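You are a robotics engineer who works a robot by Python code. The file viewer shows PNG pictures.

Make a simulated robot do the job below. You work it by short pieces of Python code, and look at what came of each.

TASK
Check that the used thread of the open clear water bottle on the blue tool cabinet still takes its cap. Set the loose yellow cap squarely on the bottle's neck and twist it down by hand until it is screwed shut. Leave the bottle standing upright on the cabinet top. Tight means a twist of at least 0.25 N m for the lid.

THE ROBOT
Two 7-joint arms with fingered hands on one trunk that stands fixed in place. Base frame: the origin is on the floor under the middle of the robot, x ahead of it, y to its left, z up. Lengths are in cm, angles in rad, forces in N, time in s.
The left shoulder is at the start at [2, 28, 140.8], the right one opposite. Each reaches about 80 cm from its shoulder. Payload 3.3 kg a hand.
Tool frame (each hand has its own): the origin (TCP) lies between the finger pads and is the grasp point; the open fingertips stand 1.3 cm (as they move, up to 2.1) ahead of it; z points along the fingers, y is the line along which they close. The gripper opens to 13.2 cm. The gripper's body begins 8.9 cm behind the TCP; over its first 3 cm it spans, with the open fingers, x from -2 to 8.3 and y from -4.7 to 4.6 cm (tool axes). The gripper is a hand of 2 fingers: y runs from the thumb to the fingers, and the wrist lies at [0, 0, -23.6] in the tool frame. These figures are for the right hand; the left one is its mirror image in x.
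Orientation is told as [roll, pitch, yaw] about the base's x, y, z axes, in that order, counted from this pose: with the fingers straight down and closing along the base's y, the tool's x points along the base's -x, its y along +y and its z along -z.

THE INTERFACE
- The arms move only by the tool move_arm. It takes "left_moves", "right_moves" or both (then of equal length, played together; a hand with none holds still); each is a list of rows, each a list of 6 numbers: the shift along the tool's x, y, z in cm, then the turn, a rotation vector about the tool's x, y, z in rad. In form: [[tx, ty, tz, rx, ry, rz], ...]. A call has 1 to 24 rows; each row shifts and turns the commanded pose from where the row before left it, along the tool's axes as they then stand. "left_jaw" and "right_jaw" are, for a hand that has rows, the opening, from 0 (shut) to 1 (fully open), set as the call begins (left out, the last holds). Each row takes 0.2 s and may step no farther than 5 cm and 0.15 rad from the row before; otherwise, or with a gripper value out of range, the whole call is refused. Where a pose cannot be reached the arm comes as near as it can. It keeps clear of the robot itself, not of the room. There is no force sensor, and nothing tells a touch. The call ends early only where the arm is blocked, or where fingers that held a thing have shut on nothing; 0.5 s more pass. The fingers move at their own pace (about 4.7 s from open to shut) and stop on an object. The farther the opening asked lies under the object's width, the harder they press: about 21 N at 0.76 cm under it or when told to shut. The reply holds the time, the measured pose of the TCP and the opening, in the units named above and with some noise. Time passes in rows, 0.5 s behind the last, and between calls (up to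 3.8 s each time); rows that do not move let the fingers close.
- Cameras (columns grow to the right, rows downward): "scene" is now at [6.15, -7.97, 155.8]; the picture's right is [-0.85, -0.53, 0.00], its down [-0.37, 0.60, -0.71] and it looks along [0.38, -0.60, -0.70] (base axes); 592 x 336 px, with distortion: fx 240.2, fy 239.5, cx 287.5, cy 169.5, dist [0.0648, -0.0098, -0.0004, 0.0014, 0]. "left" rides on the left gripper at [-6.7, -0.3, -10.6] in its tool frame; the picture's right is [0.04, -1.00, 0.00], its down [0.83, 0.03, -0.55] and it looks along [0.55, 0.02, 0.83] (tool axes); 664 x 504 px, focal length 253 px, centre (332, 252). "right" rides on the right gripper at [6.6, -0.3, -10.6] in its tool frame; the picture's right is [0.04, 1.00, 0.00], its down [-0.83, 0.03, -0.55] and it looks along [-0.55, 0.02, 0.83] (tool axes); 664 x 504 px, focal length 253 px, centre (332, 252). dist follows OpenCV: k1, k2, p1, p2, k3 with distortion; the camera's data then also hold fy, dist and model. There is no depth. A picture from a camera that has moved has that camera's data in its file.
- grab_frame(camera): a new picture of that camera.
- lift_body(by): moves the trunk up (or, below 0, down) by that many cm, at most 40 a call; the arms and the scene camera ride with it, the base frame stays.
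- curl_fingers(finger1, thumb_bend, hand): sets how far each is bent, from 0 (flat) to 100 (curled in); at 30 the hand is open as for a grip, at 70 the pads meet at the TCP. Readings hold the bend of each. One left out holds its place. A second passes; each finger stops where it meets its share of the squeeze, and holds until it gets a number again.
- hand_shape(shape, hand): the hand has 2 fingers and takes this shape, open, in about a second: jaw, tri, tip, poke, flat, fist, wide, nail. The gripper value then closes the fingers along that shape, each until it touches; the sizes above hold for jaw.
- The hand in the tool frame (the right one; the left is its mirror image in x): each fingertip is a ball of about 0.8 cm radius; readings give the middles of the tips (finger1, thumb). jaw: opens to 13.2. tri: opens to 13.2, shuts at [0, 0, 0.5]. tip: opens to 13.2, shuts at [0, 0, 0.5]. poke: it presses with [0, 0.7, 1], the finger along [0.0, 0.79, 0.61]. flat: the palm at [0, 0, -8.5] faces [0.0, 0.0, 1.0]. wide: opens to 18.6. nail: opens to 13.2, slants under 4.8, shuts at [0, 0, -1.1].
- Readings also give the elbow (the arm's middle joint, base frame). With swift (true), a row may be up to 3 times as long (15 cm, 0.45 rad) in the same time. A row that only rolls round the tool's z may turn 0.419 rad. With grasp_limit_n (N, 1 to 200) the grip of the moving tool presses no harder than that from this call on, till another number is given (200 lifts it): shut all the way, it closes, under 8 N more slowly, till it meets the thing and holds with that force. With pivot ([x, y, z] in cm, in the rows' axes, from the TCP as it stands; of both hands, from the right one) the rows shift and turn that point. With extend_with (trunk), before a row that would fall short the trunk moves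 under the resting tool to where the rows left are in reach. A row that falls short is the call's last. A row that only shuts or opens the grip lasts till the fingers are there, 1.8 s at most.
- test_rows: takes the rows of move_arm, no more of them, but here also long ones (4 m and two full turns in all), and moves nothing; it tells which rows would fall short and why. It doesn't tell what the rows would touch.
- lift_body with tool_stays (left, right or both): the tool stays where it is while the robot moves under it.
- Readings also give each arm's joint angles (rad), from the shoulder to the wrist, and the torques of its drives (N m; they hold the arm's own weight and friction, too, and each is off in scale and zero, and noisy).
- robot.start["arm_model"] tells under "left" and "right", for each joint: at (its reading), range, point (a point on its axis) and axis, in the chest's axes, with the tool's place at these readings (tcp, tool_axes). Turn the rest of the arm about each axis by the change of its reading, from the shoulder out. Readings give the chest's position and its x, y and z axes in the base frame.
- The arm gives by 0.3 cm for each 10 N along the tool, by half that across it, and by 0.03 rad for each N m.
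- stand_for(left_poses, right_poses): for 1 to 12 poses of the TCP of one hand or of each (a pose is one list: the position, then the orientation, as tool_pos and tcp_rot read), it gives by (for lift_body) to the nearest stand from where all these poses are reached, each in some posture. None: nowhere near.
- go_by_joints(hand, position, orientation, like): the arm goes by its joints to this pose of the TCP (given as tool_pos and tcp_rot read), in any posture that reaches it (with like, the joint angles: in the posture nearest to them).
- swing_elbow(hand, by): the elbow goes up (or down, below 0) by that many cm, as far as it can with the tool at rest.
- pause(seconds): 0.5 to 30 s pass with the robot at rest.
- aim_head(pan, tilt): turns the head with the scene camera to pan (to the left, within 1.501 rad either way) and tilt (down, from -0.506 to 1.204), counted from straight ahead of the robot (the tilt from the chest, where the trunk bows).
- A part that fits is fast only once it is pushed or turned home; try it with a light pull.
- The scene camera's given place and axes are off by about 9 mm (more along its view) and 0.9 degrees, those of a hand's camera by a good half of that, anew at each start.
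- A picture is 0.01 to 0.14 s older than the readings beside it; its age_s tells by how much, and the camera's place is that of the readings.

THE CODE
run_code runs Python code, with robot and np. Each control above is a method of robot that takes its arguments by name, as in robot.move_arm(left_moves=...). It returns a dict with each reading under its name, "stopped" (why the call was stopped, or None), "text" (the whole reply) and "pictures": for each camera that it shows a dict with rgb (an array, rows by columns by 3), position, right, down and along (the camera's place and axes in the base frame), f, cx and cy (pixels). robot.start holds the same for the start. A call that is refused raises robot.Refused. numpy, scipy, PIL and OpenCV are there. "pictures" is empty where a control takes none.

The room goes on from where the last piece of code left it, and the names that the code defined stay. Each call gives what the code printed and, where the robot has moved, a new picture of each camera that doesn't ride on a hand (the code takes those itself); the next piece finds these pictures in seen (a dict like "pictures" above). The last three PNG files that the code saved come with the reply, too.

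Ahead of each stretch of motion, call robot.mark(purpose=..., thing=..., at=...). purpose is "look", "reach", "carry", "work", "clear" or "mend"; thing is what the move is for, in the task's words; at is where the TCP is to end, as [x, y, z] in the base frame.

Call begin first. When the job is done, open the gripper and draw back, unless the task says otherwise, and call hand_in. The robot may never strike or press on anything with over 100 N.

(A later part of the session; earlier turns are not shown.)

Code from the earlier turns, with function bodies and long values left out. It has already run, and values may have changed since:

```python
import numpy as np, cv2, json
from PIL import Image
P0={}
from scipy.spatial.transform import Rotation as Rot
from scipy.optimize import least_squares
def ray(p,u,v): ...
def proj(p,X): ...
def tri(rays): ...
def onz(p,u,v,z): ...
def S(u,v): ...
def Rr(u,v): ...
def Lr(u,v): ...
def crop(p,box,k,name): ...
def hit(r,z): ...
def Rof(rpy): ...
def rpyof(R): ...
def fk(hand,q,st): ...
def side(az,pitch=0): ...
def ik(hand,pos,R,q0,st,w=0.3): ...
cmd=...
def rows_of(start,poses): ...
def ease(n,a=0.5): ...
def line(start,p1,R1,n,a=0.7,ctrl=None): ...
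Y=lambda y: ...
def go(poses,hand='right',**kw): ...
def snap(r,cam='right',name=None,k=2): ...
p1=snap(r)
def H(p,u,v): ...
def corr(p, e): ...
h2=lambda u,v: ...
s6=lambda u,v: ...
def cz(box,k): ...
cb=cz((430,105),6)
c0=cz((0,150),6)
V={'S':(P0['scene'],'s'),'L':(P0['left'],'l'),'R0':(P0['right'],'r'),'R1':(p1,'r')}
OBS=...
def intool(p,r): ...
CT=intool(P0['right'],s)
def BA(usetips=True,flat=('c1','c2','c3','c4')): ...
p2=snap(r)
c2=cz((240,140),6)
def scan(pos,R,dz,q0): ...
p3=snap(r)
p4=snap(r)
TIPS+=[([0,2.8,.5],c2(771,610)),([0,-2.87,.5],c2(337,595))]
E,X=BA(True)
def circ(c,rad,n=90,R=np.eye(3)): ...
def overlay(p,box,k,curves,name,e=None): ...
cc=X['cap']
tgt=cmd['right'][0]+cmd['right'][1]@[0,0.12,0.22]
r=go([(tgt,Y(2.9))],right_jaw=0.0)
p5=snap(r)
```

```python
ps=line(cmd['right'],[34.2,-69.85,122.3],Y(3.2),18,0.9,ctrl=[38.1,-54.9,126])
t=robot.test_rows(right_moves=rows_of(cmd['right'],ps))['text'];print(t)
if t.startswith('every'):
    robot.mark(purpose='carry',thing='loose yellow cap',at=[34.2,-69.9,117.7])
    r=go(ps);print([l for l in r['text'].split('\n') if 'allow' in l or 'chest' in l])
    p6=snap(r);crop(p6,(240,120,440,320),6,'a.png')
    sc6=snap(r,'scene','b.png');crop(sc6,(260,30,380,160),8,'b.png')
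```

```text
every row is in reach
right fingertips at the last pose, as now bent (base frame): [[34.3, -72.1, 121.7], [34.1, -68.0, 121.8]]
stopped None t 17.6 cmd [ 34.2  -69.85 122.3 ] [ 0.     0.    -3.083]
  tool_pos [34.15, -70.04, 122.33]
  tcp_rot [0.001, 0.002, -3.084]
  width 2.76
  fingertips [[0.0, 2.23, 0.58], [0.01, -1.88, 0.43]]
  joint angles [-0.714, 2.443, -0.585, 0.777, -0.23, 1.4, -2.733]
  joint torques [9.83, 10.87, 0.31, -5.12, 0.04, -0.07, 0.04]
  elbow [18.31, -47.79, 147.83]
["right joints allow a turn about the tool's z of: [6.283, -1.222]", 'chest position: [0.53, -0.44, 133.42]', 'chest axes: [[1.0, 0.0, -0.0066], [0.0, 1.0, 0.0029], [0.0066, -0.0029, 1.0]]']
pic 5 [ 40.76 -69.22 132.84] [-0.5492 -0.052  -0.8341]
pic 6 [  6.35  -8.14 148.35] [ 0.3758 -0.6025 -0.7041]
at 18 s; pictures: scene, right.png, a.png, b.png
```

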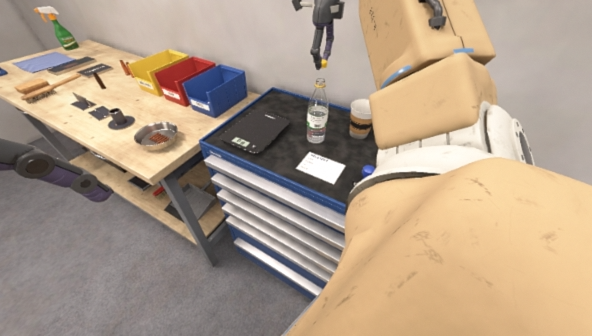

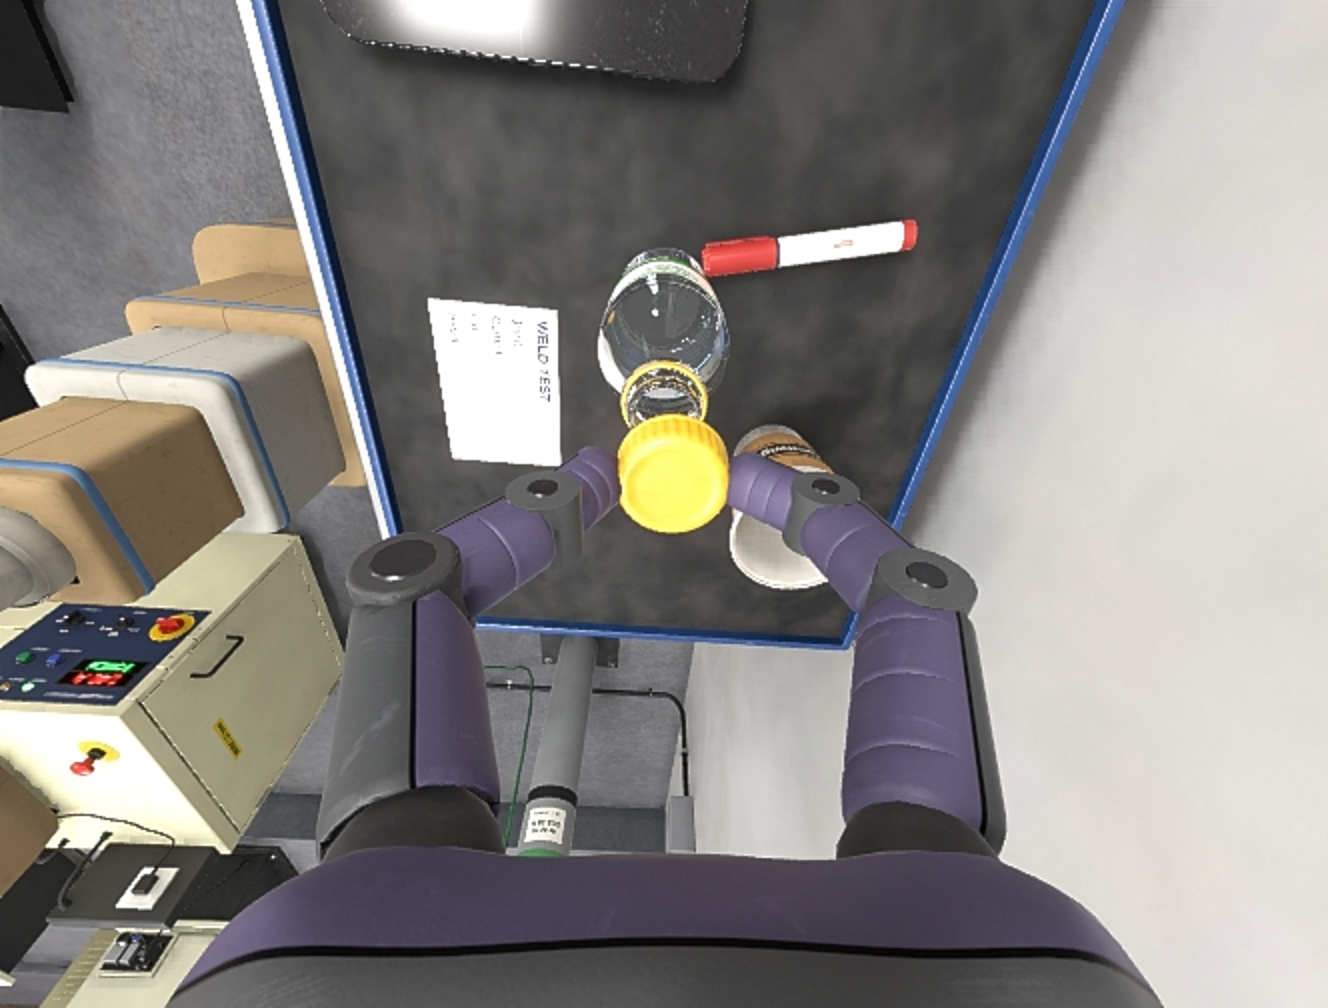

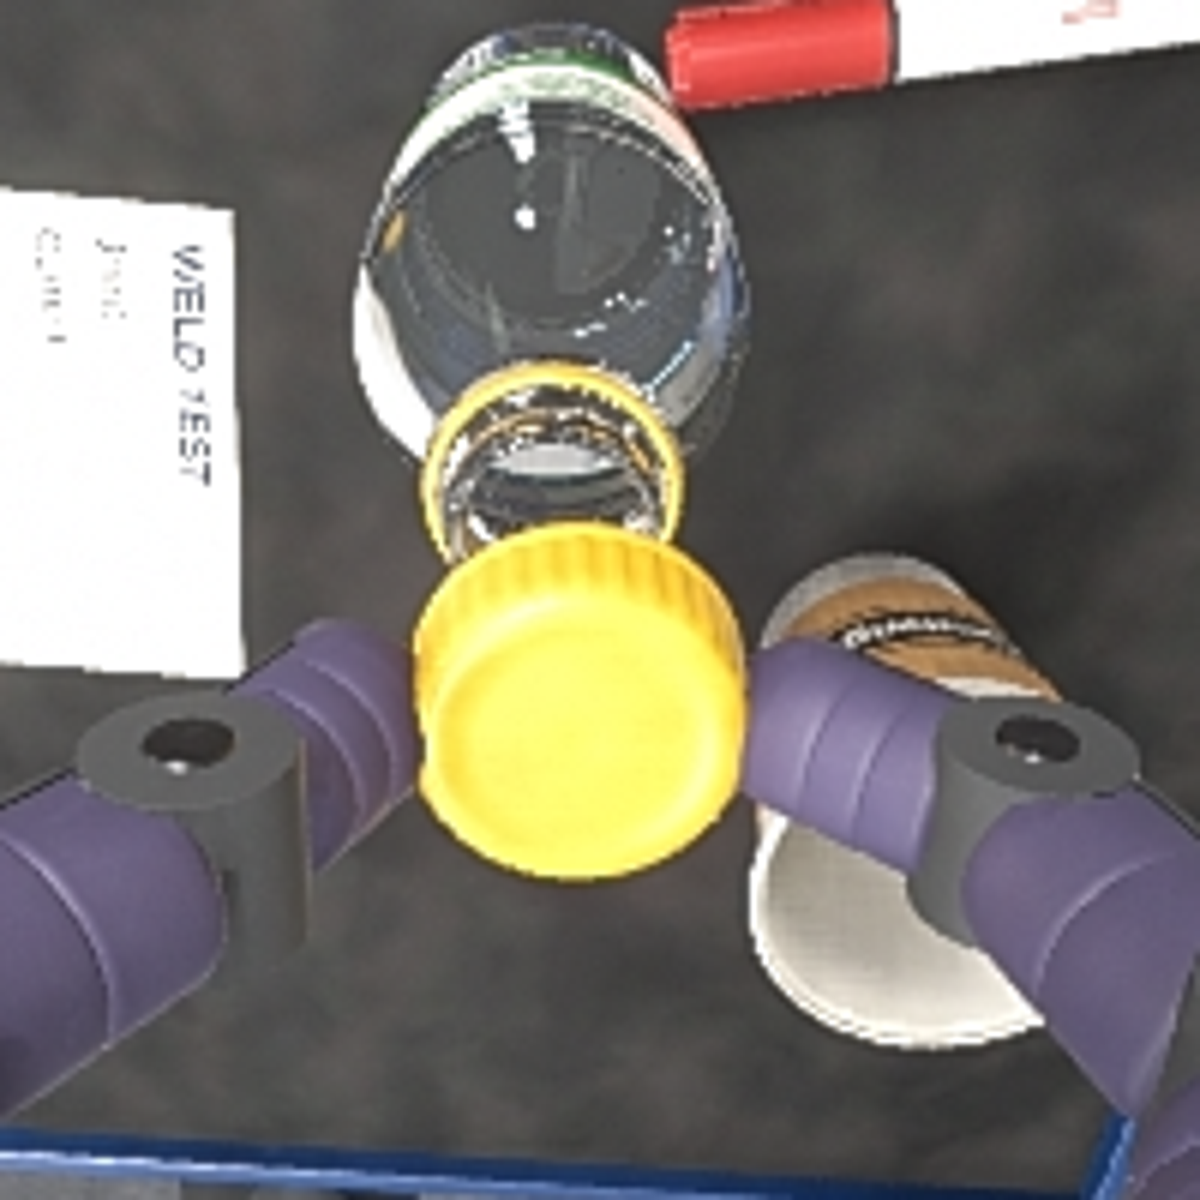

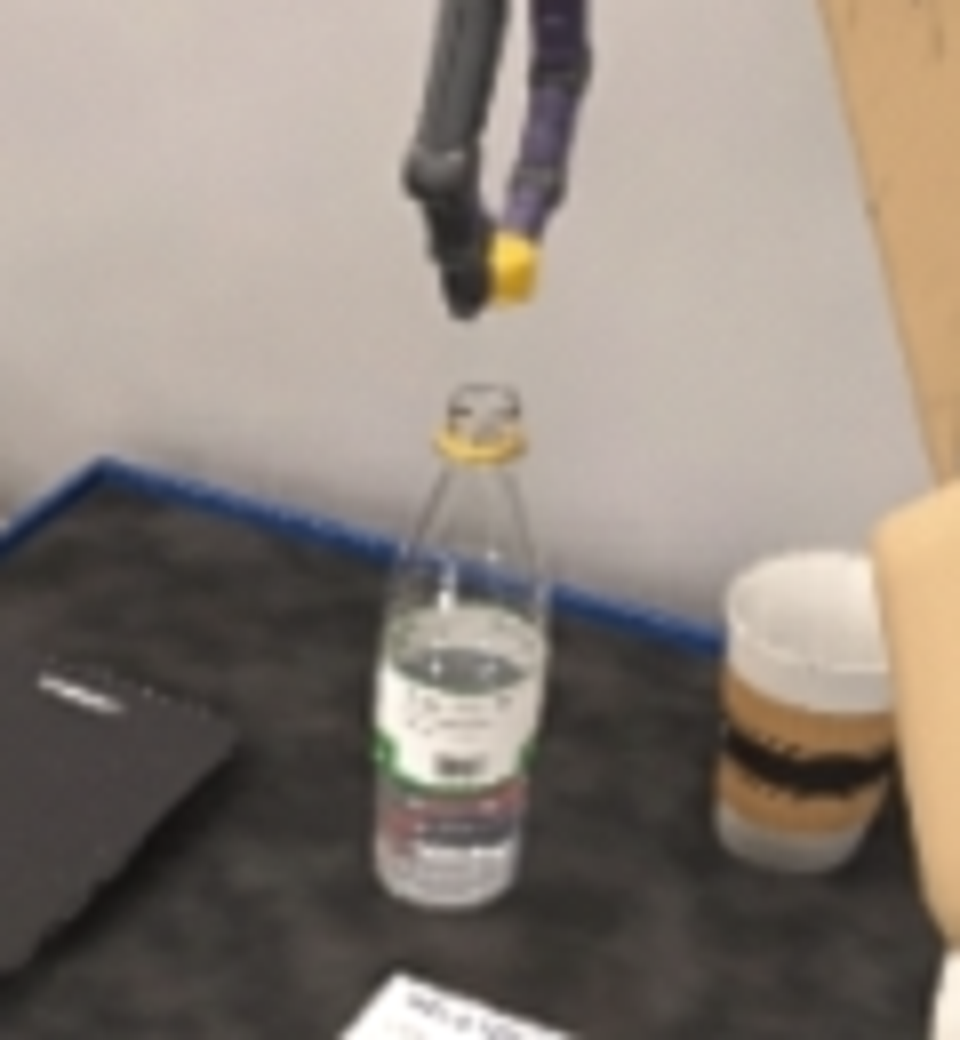

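```python
c6=cz((240,120),6)
V['R6']=(p6,'r')
OBS['c1']['R6']=h2(428,298);OBS['c2']['R6']=h2(453,460);OBS['c4']['R6']=c6(234,210);OBS['c3']['R6']=c6(245,679)
E,X=BA(True)
def yellow_edge(p,box,k=8,th=70):
    im=np.array(Image.fromarray(p['rgb']).crop(box).resize(((box[2]-box[0])*k,(box[3]-box[1])*k),Image.BICUBIC)).astype(int)
    m=((im[...,0]+im[...,1])/2-im[...,2]>th).astype(np.uint8)
    return m
from scipy.spatial import ConvexHull
def hulld(pts,q):
    h=ConvexHull(pts);return (q@h.equations[:,:2].T+h.equations[:,2]).max(1)
ringobs=[(p6,[c6(*a) for a in [(420,485),(432,432),(470,386),(552,360),(630,386),(672,432),(686,488),(675,535),(436,550)]]),
(p1,[cb(*a) for a in [(858,680),(880,610),(950,540),(1040,495),(1130,478),(1200,500),(1231,540),(885,745),(945,768)]]),
(P0['right'],[c0(*a) for a in [(78,495),(125,470),(190,485),(240,525),(254,560),(235,592),(200,600)]])]
def ringm(x): return np.r_[circ(x[:3],x[3]),circ(x[:3]-[0,0,x[4]],x[3])]
def f(x): return np.concatenate([hulld(proj(corr(p,E['r']),ringm(x)),np.array(q)) for p,q in ringobs])
o=least_squares(f,[34.2,-70,115.9,1.55,.3]);RG=o.x;print('ring',RG.round(2),o.fun.round(1))
capobs=np.array([c6(*a) for a in [(580,521),(500,538),(445,582),(416,640),(660,540),(718,588),(743,650),(419,765),(452,828),(510,866),(577,879),(650,865),(710,822),(740,765)]])
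def capm(x):
    R=Rot.from_rotvec([x[3],x[4],0]).as_matrix();c=np.array(x[:3])
    return np.r_[circ(c,1.42,R=R),circ(c+R@[0,0,.15],1.54,R=R),circ(c+R@[0,0,1.35],1.58,R=R)]
CTm=dict(CT);ts=[intool(p,p['r']) for p in [p1,p2,p3,p4,p5,p6]]
for k in ['position','right','down','along']: CTm[k]=np.mean([t[k] for t in ts],0)
print(CTm['position'])
o=least_squares(lambda x:np.r_[hulld(proj(corr(CTm,E['r']),capm(x)),capobs),x[3]*30,x[4]*30,(x[2]-0)*10],[0,.1,0,0,0]);CP=o.x;print('cap in tool',CP.round(3),o.fun.round(1))
ct6=intool(p6,p6['r']);print(ct6['position'])
print('ring in tool',Rof(r['right_tcp_rot']).T@(RG[:3]-r['right_tool_pos']))
mz=X['mouth'][2]
overlay(p6,(290,170,380,270),10,[ringm(RG),circ([RG[0],RG[1],mz],1.25)],'a.png')
overlay(p1,(560,170,660,250),10,[ringm(RG),circ([RG[0],RG[1],mz],1.25)],'b.png')
overlay(p2,(480,150,664,330),6,[circ([RG[0],RG[1],96.05],2.6),circ([RG[0],RG[1],97.05],3.1)],'c.png')
```

```text
cost 34.92971612586341 68
s [-0.101  0.354 -0.529 -0.007 -0.007  0.016] [0.531 0.538 0.439 0.007 0.007 0.006]
l [-0.1   -0.295  0.427  0.001 -0.002 -0.008] [0.302 0.326 0.415 0.005 0.005 0.005]
r [-0.125  0.197 -1.113  0.005  0.002  0.007] [0.07  0.091 0.145 0.002 0.003 0.003]
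c1 [ 32.42 -53.29  96.08] [0.07 0.06 0.16]
c2 [ 19.66 -53.42  96.11] [0.09 0.08 0.16]
c3 [ 19.79 -62.44  96.1 ] [0.11 0.1  0.17]
c4 [ 32.49 -62.41  96.1 ] [0.1  0.07 0.17]
cap [ 38.07 -54.81  97.32] [0.08 0.05 0.17]
mouth [ 34.11 -70.03 117.16] [0.12 0.14 0.17]
stamp [ 11.95 -57.06 102.84] [0.17 0.22 0.31]
k1 [ 1.000e-02 -4.729e+01  9.634e+01] [0.47 0.31 0.47]
k2 [ 66.48 -46.9   97.52] [2.72 1.29 2.64]
k3 [ 65.44 -89.54  99.  ] [7.06 8.75 6.72]
[-0.05  0.64 -0.09 -0.25 -0.14 -0.14 -0.31  0.1 ]
ring [ 34.08 -69.75 116.24   1.61   0.36] [ 0.5  0.4  0.  -0.5 -0.6  0.   0.3  0.   0.4 -1.2 -0.1 -0.1 -0.6  0.2
  0.3  0.2 -0.3 -0.7 -0.4  0.9  1.5  1.3  0.7  0.4 -0.1]
[  6.59440793  -0.34931799 -10.52859153]
cap in tool [-0.018  0.037 -0.004 -0.001 -0.007] [ 0.   0.2  0.1  0.2 -0.   0.2  0.4 -0.9  0.   0.3  0.5  0.4 -0.2 -0.9
 -0.  -0.2 -0. ]
[  6.6672472   -0.42766651 -10.49711942]
ring in tool [-0.06511445 -0.29462063  6.08767654]
at 18 s; pictures: a.png, b.png, c.png
```

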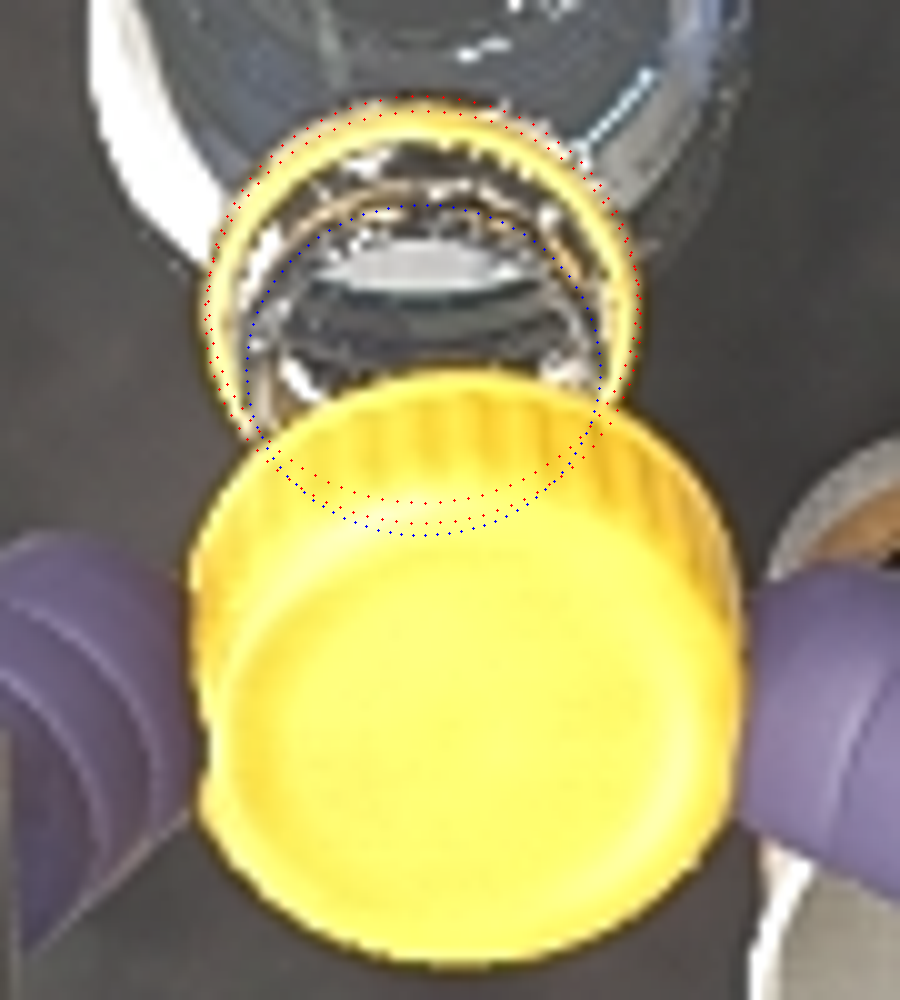

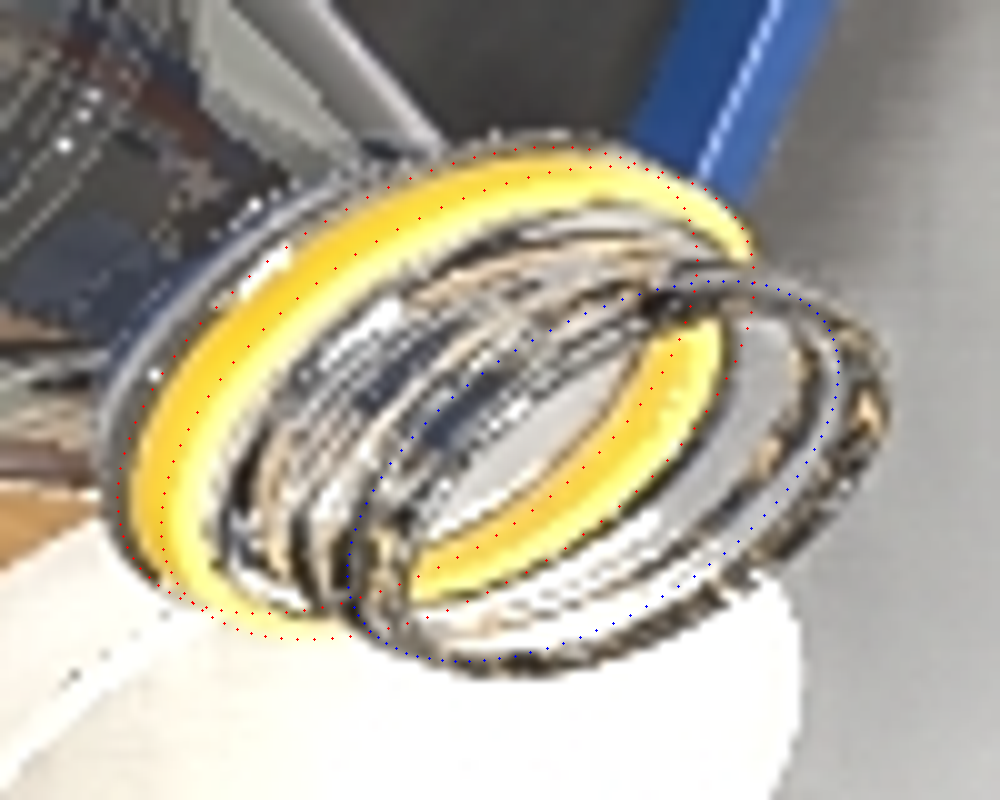

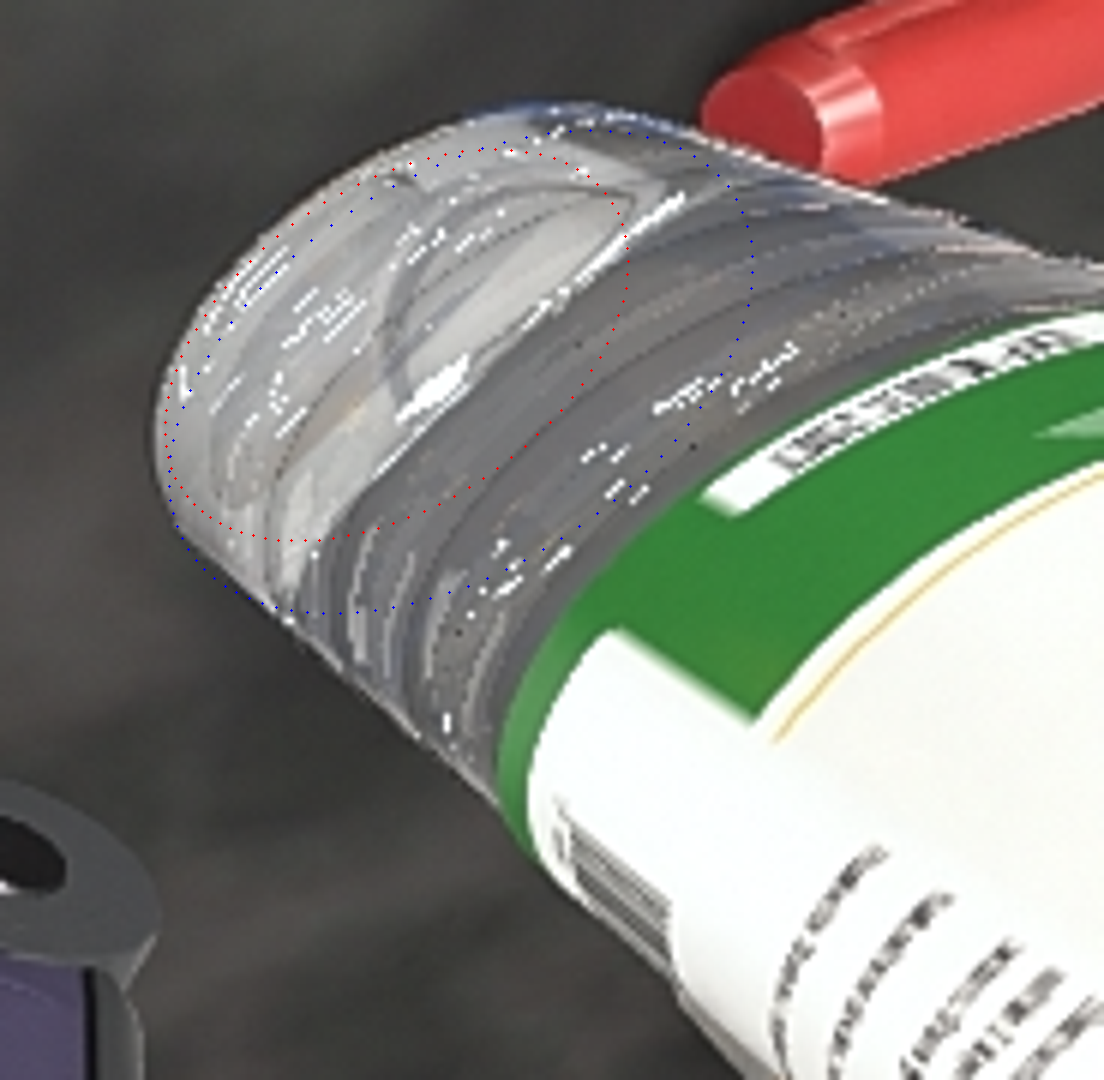

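```python
tgt=cmd['right'][0]+cmd['right'][1]@[-0.05,-0.22,3.05]
r=go(line(cmd['right'],tgt,Y(3.2),5,0.9))
p7=snap(r);crop(p7,(280,170,390,280),10,'a.png')
sc7=snap(r,'scene','b.png');crop(sc7,(260,30,380,160),8,'b.png')
```

```text
stopped None t 18.9 cmd [ 34.14 -69.63 119.25] [ 0.     0.    -3.083]
  tool_pos [34.2, -69.71, 119.12]
  tcp_rot [0.001, 0.002, -3.084]
  width 2.76
  fingertips [[0.0, 2.23, 0.58], [0.01, -1.88, 0.43]]
  joint angles [-0.71, 2.433, -0.562, 0.885, -0.23, 1.285, -2.721]
  joint torques [9.93, 10.93, 0.2, -5.04, 0.0, -0.1, 0.03]
  elbow [17.87, -47.87, 147.84]
pic 7 [ 40.74 -68.92 129.59] [-0.5493 -0.0542 -0.8339]
pic 8 [  6.35  -8.15 148.35] [ 0.3758 -0.6024 -0.7042]
at 19 s; pictures: scene, right.png, a.png, b.png
```

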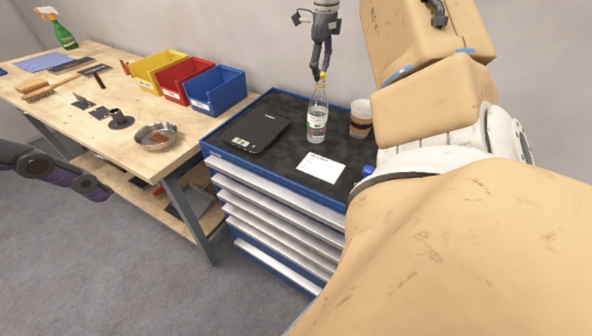

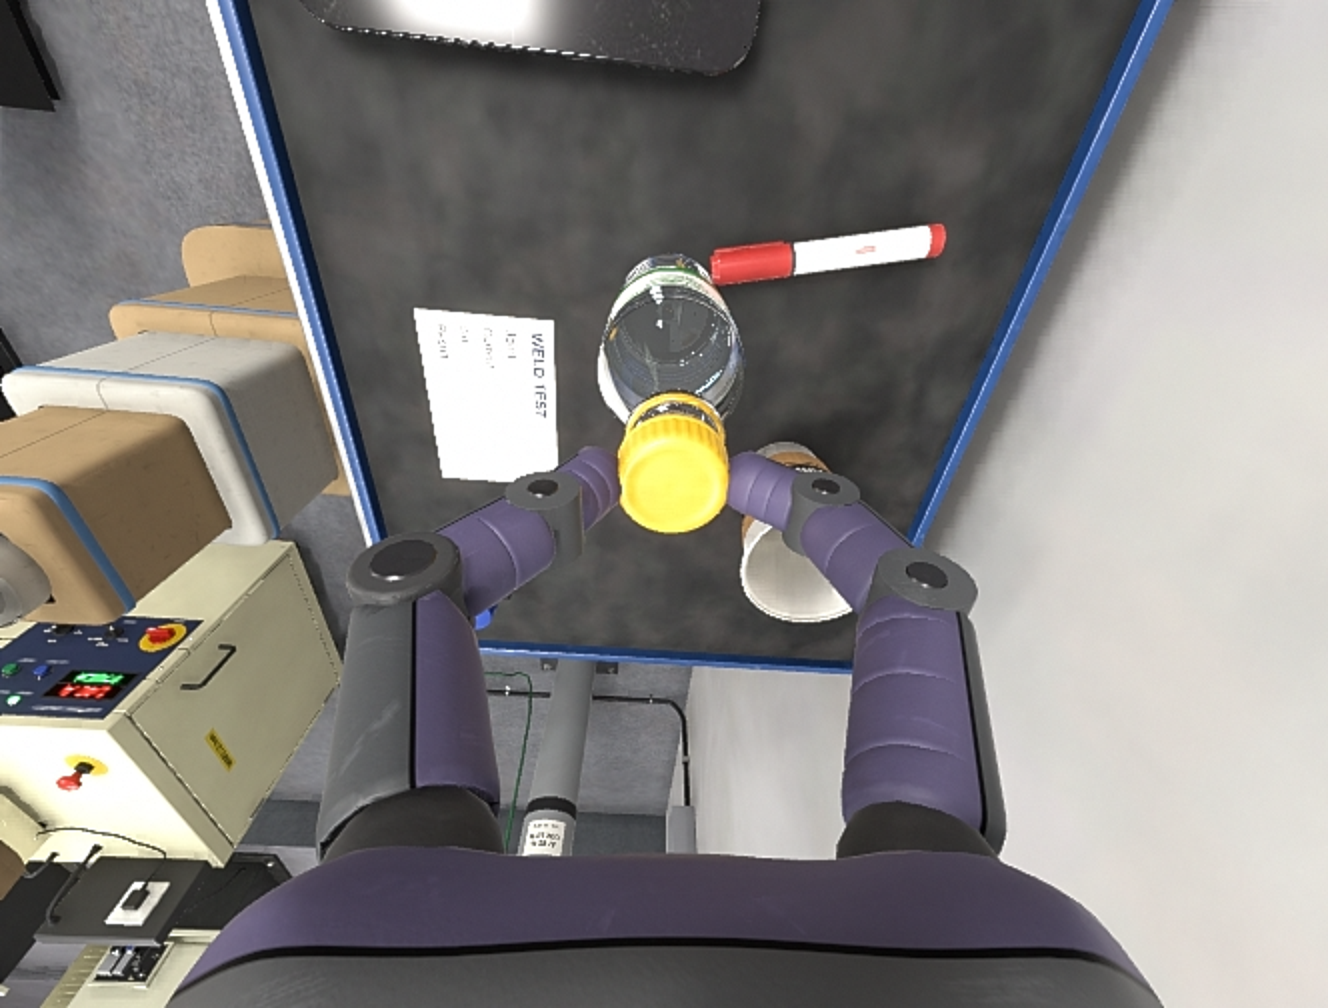

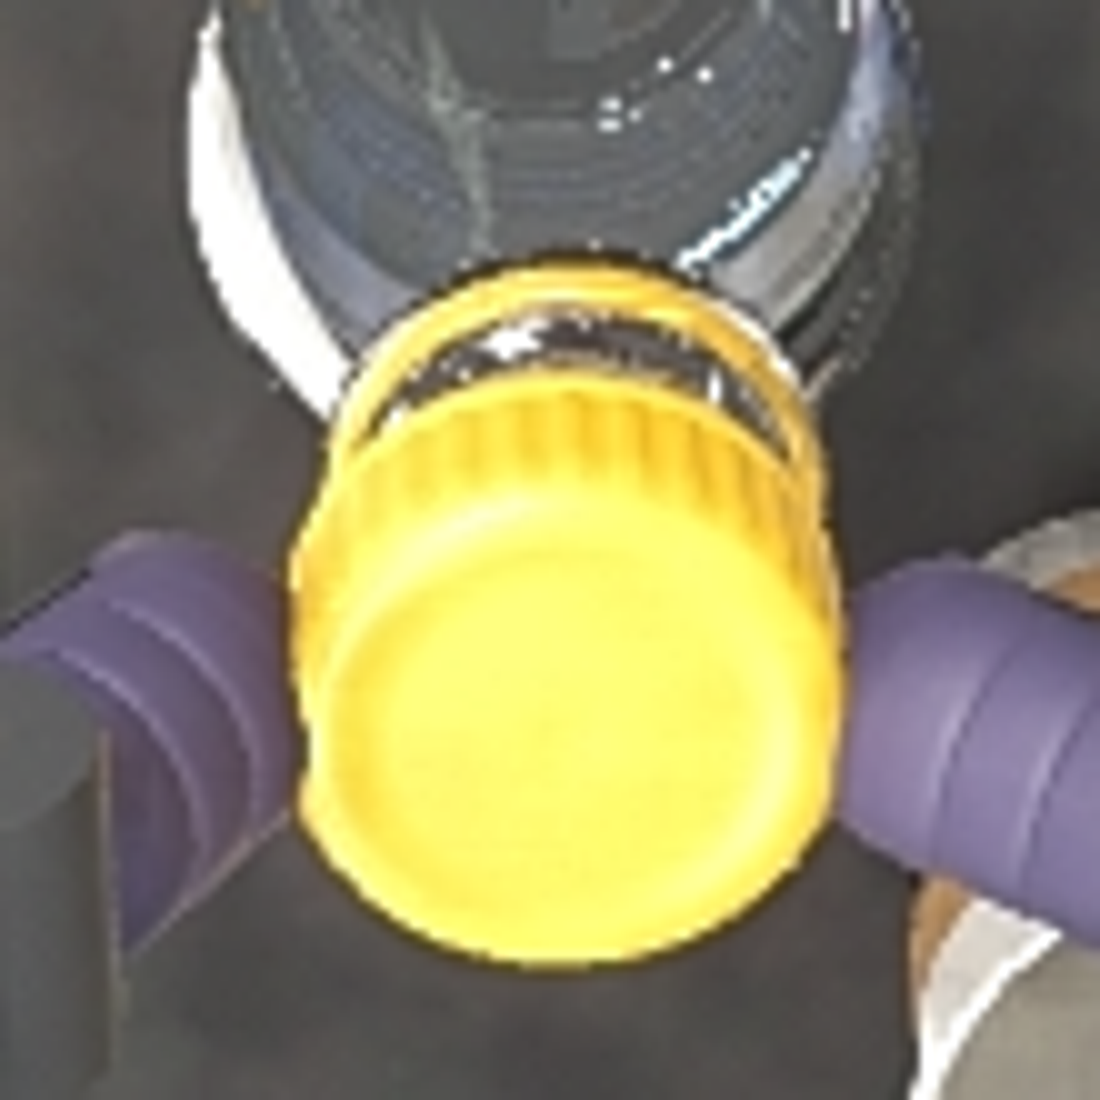

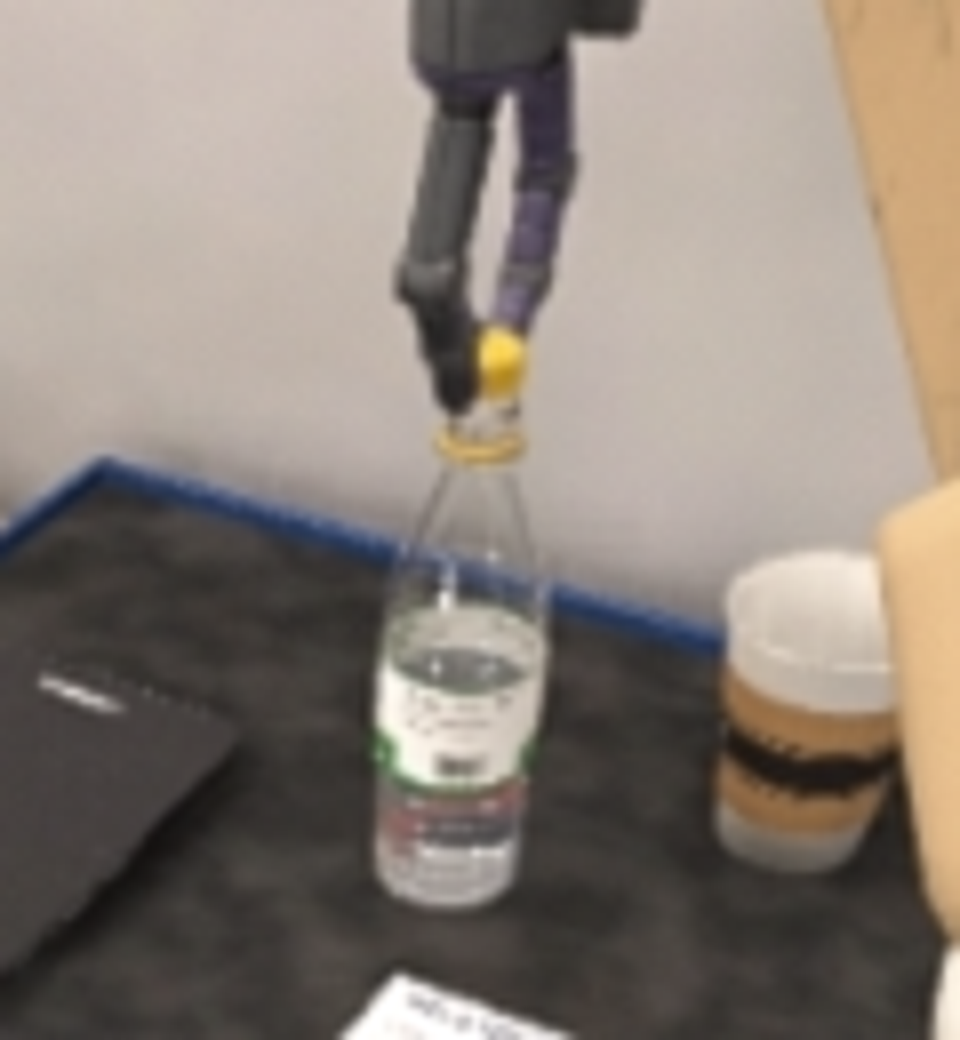

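```python
c7=cz((280,170),10)
q=np.array([c7(*a) for a in [(327,460),(360,385),(430,308),(500,272),(580,260),(660,270),(730,308),(805,405),(829,480)]])
for zz in [2.8,3.0,3.2]:
    o=least_squares(lambda x:hulld(proj(corr(CTm,E['r']),np.r_[circ([x[0],x[1],zz],x[2]),circ([x[0],x[1],zz+.35],x[2])]),q),[0,0,1.6]);print(zz,o.x.round(2),o.fun.round(1))
cs=cz((260,30),8);c=corr(sc7,E['s'])
for n,Xc,rad in [('ring',[34.15,-69.75,116.05],1.6),('cap',[34.15,-69.75,118.5],1.56),('cap6',[34.2,-69.97,121.6],1.56)]:
    u=(proj(c,circ(Xc,rad))-[260,30]+.5)*8;print(n,u[:,0].min().round(),u[:,0].max().round(),u[:,1].mean().round())
def edges(p,v0,v1):
    im=p['rgb'].astype(float);y=(im[...,0]+im[...,1])/2-im[...,2]
    print(np.round(y[v0:v1,312:330]).astype(int))
edges(sc7,70,90)
```

```text
2.8 [-0.09  0.15  1.59] [ 0.3 -0.3 -0.2  0.   0.1  0.3 -0.  -0.3  0.1]
3.0 [-0.19  0.16  1.61] [ 0.3 -0.3 -0.2  0.   0.1  0.3 -0.  -0.3  0.1]
3.2 [-0.29  0.17  1.63] [ 0.3 -0.3 -0.2  0.   0.1  0.3 -0.  -0.3  0.1]
ring 435.0 523.0 430.0
cap 440.0 529.0 362.0
cap6 448.0 540.0 269.0
[[  7   4   2   2   0   0   4  13  25  32  26  18   8   3   6  10  13  14]
 [  8   4   2   0   2   2   8  27  54  72  74  61  42  24  14  14  13  14]
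 [  8   4   1   1   2   3  14  43  83 112 118 106  81  50  26  16  14  14]
 [  8   4   2   2   2   5  18  53 100 133 143 134 108  69  36  19  14  14]
 [  9   6   3   2   2   4  18  56 103 136 148 140 116  76  39  20  15  14]
 [ 11   8   6   4   2   4  16  48  95 129 140 136 112  74  38  20  15  14]
 [ 12  10   6   4   2   3  11  40  84 120 132 126 102  66  36  18  14  13]
 [ 14  10   7   3   2   2   8  34  74 109 122 114  90  58  32  18  14  13]
 [ 12  10   6   3   2   2   8  30  65  94 104  94  72  44  26  16  14  14]
 [ 12  10   7   4   2   2   8  26  52  70  73  64  48  30  19  14  14  14]
 [ 10  10   8   7   5   6  10  21  34  42  42  38  29  20  16  14  14  14]
 [ 10  10  12  12  11  10  14  18  23  24  24  24  20  17  15  14  12  13]
 [ 11  13  18  21  20  18  18  18  18  20  22  22  22  18  16  14  13  12]
 [ 12  18  27  36  34  27  23  21  21  23  28  31  31  26  18  15  13  12]
 [ 12  21  38  52  54  44  36  32  32  35  40  46  44  34  22  16  14  12]
 [ 13  20  39  62  70  66  60  57  58  58  60  60  54  38  22  16  14  13]
 [ 12  16  30  52  68  74  77  78  78  74  69  61  48  33  20  15  13  12]
 [ 11  13  20  31  45  56  62  66  66  61  54  44  32  22  16  14  14  12]
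 [ 10  11  13  18  23  28  33  36  38  34  30  24  18  14  14  12  12  12]
 [ 10  11  12  14  14  16  16  18  19  18  16  14  12  12  12  12  12  12]]
at 19 s; pictures: none, as the robot has not moved
```

```python
def wrench(r,r0,hand='right'):
    p,R,pts,ax=fk(hand,r[hand+'_joint angles'],r)
    J=np.cross(ax,(p-pts)/100)
    dt=np.array(r[hand+'_joint torques'])-np.array(r0[hand+'_joint torques'])
    w=np.array([1,1,1.5,1.5,6,6,0])
    F=-np.linalg.lstsq(J*w[:,None],(dt-ax@ax[6]*dt[6])*w,rcond=None)[0]
    print('dtau',dt.round(2),'force on hand',F.round(1),'Jz',J[:,2].round(2));return F
rfree=r
a=cmd['right'][0].copy();Rr_=cmd['right'][1]
robot.mark(purpose='carry',thing='loose yellow cap',at=[34.05,-69.75,117.9])
r=go([(a+Rr_@d,Y(3.2)) for d in [[-.07,.09,.1],[-.09,.11,.35],[-.09,.11,.7],[-.09,.11,1.0],[-.09,.11,1.2],[-.09,.11,1.3]]])
wrench(r,rfree)
def look():
    p=snap(r);crop(p,(270,110,400,280),7,'a.png')
    sc=snap(r,'scene','b.png');crop(sc,(260,30,380,160),8,'b.png')
    A=Image.open('a.png');B=Image.open('b.png');C=Image.new('RGB',(A.width+B.width,max(A.height,B.height)));C.paste(A,(0,0));C.paste(B,(A.width,0));C.save('ab.png')
    import os
    for n in ['a.png','b.png','right.png']: os.remove(n)
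    return p,sc
p8,sc8=look()
```

```text
stopped None t 20.4 cmd [ 34.05 -69.75 117.95] [ 0.     0.    -3.083]
  tool_pos [34.19, -69.8, 117.87]
  tcp_rot [0.001, 0.002, -3.084]
  width 2.76
  fingertips [[0.0, 2.18, 0.41], [0.01, -1.88, 0.43]]
  joint angles [-0.721, 2.421, -0.553, 0.909, -0.223, 1.246, -2.716]
  joint torques [9.53, 10.58, 0.6, -4.41, 0.16, -0.06, 0.07]
  elbow [17.7, -48.27, 147.57]
dtau [-0.4  -0.35  0.4   0.63  0.16  0.04  0.04] force on hand [-1.  -0.7  2.2] Jz [ 0.32  0.31  0.   -0.26  0.   -0.    0.  ]
pic 9 [ 40.73 -68.91 128.34] [-0.5479 -0.0556 -0.8347]
pic 10 [  6.33  -8.14 148.36] [ 0.3758 -0.6025 -0.7041]
at 20 s; pictures: scene, ab.png
```

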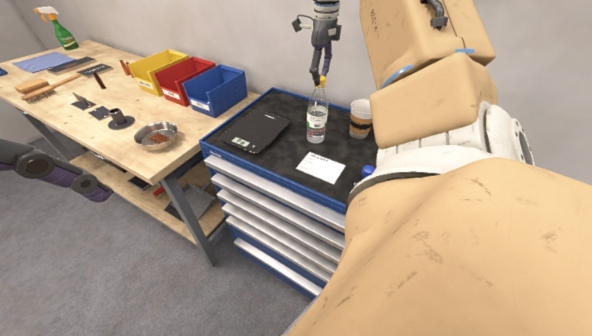

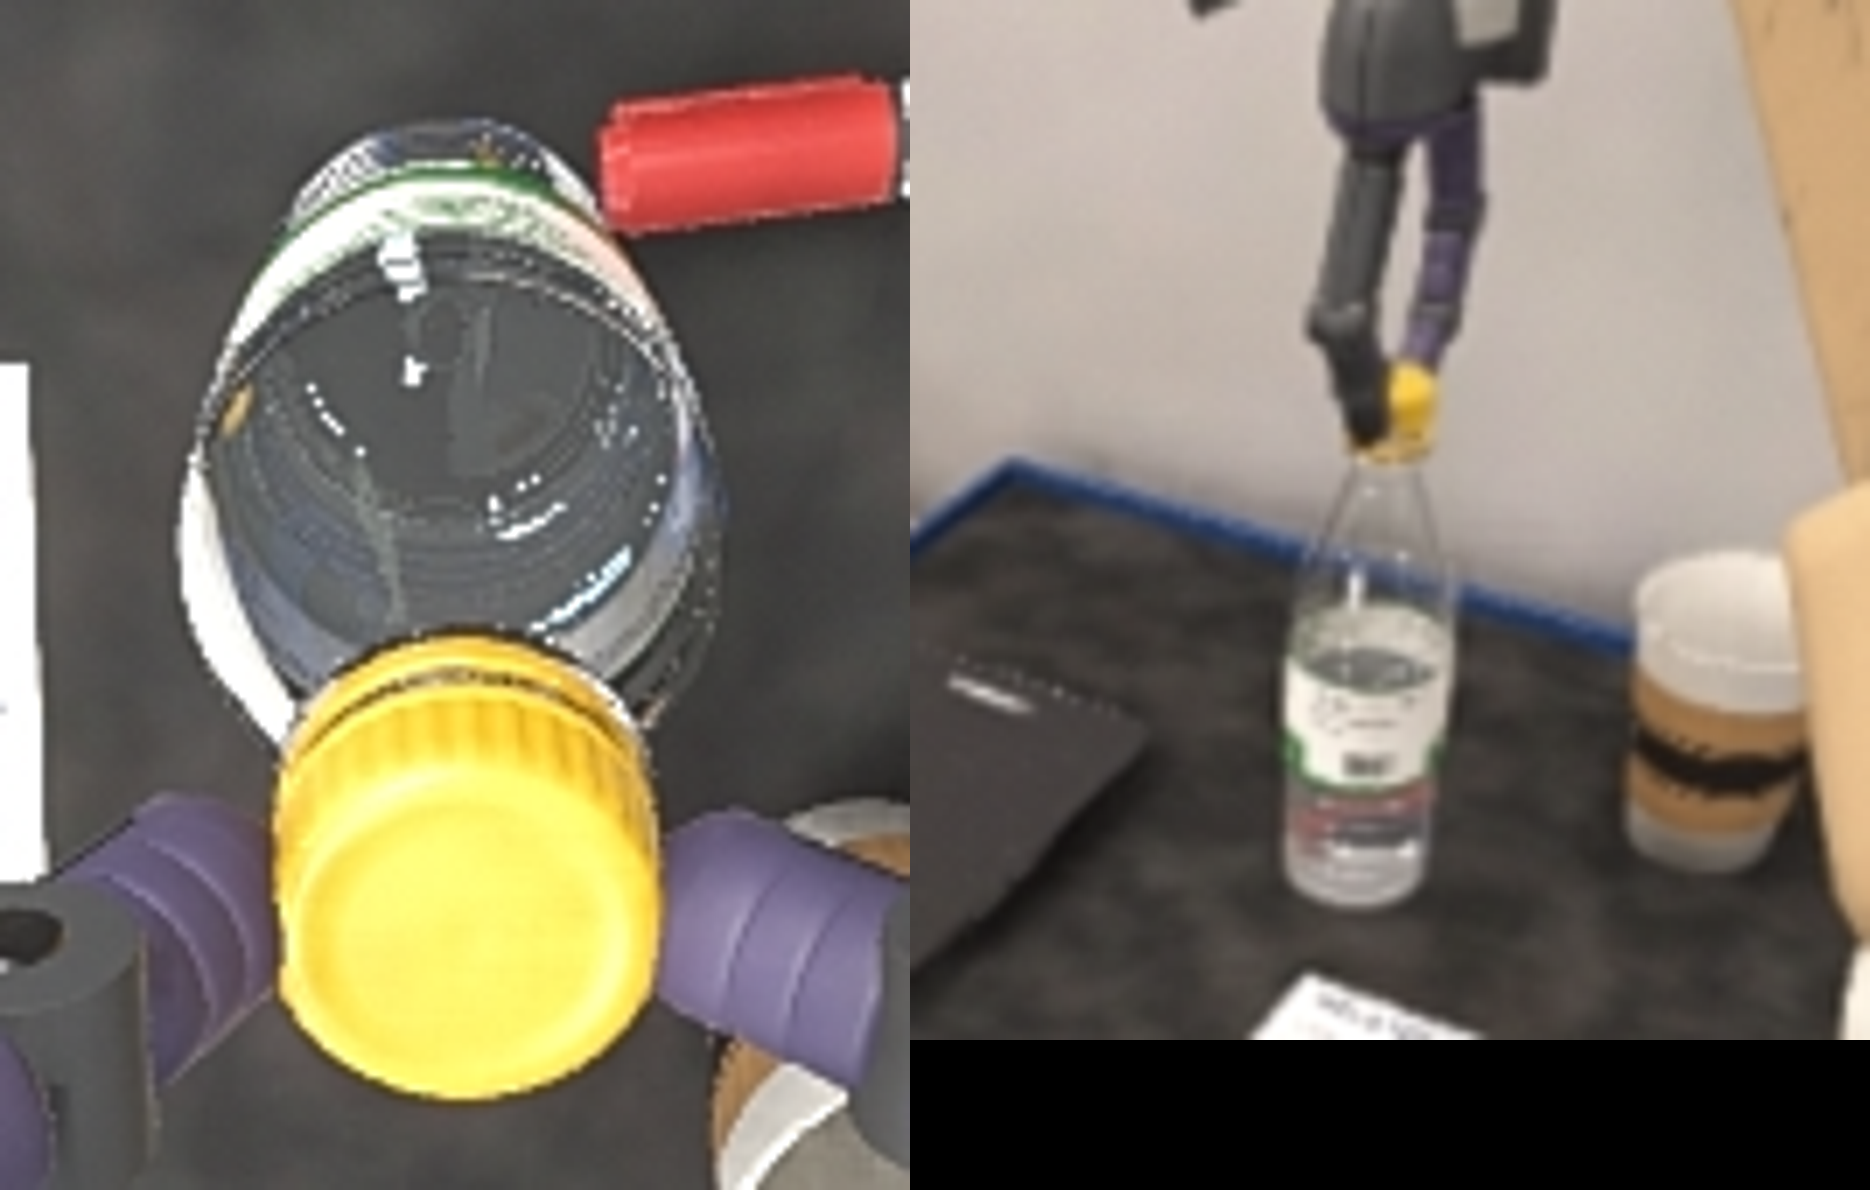

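```python
OFF=np.array([0,0.08,0]);yaw=3.2
AX=cmd['right'][0]+cmd['right'][1]@OFF
def twist(dy,press=0.,n=None,pitch=0.3,npress=3,shift=(0,0),**kw):
    global yaw,AX
    n=n or int(np.ceil(abs(dy)/0.145));ps=[]
    for i in range(1,n+1):
        y=yaw-dy*i/n;k=min(1,i/min(npress,n));c=AX+np.array([shift[0]*k,shift[1]*k,-press*k-pitch*dy*i/n/2/np.pi])
        ps.append((c-Y(y)@OFF,Y(y)))
    r=go(ps,**kw);yaw,AX=y,c
    print('yaw',round(yaw,3),'lag',round((r['right_tcp_rot'][2]-yaw+np.pi)%(2*np.pi)-np.pi,4),'turned',round(3.2-yaw,2));wrench(r,rfree)
    return r
robot.mark(purpose='work',thing='yellow cap on the bottle',at=[34.05,-69.75,117.5])
r=twist(1.74,press=0.22)
p9,sc9=look()
```

```text
stopped None t 23.1 cmd [ 34.14 -69.84 117.65] [0.   0.   1.46]
  tool_pos [34.02, -69.83, 117.64]
  tcp_rot [-0.003, 0.0, 1.456]
  width 2.82
  fingertips [[0.0, 2.18, 0.41], [0.01, -1.88, 0.43]]
  joint angles [-0.874, 2.381, -0.291, 0.677, -0.82, 1.295, -1.471]
  joint torques [8.26, 7.44, 0.52, -4.02, 0.16, 0.05, 0.11]
  elbow [19.71, -48.56, 144.38]
yaw 1.46 lag -0.004 turned 1.74
dtau [-1.67 -3.49  0.32  1.02  0.16  0.15  0.08] force on hand [-1.2 -0.3  7.3] Jz [ 0.32  0.27 -0.01 -0.24  0.   -0.   -0.  ]
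pic 11 [ 33.6  -76.43 128.24] [ 0.0426  0.5514 -0.8331]
pic 12 [  6.32  -8.06 148.36] [ 0.3759 -0.6029 -0.7037]
at 23 s; pictures: scene, ab.png
```

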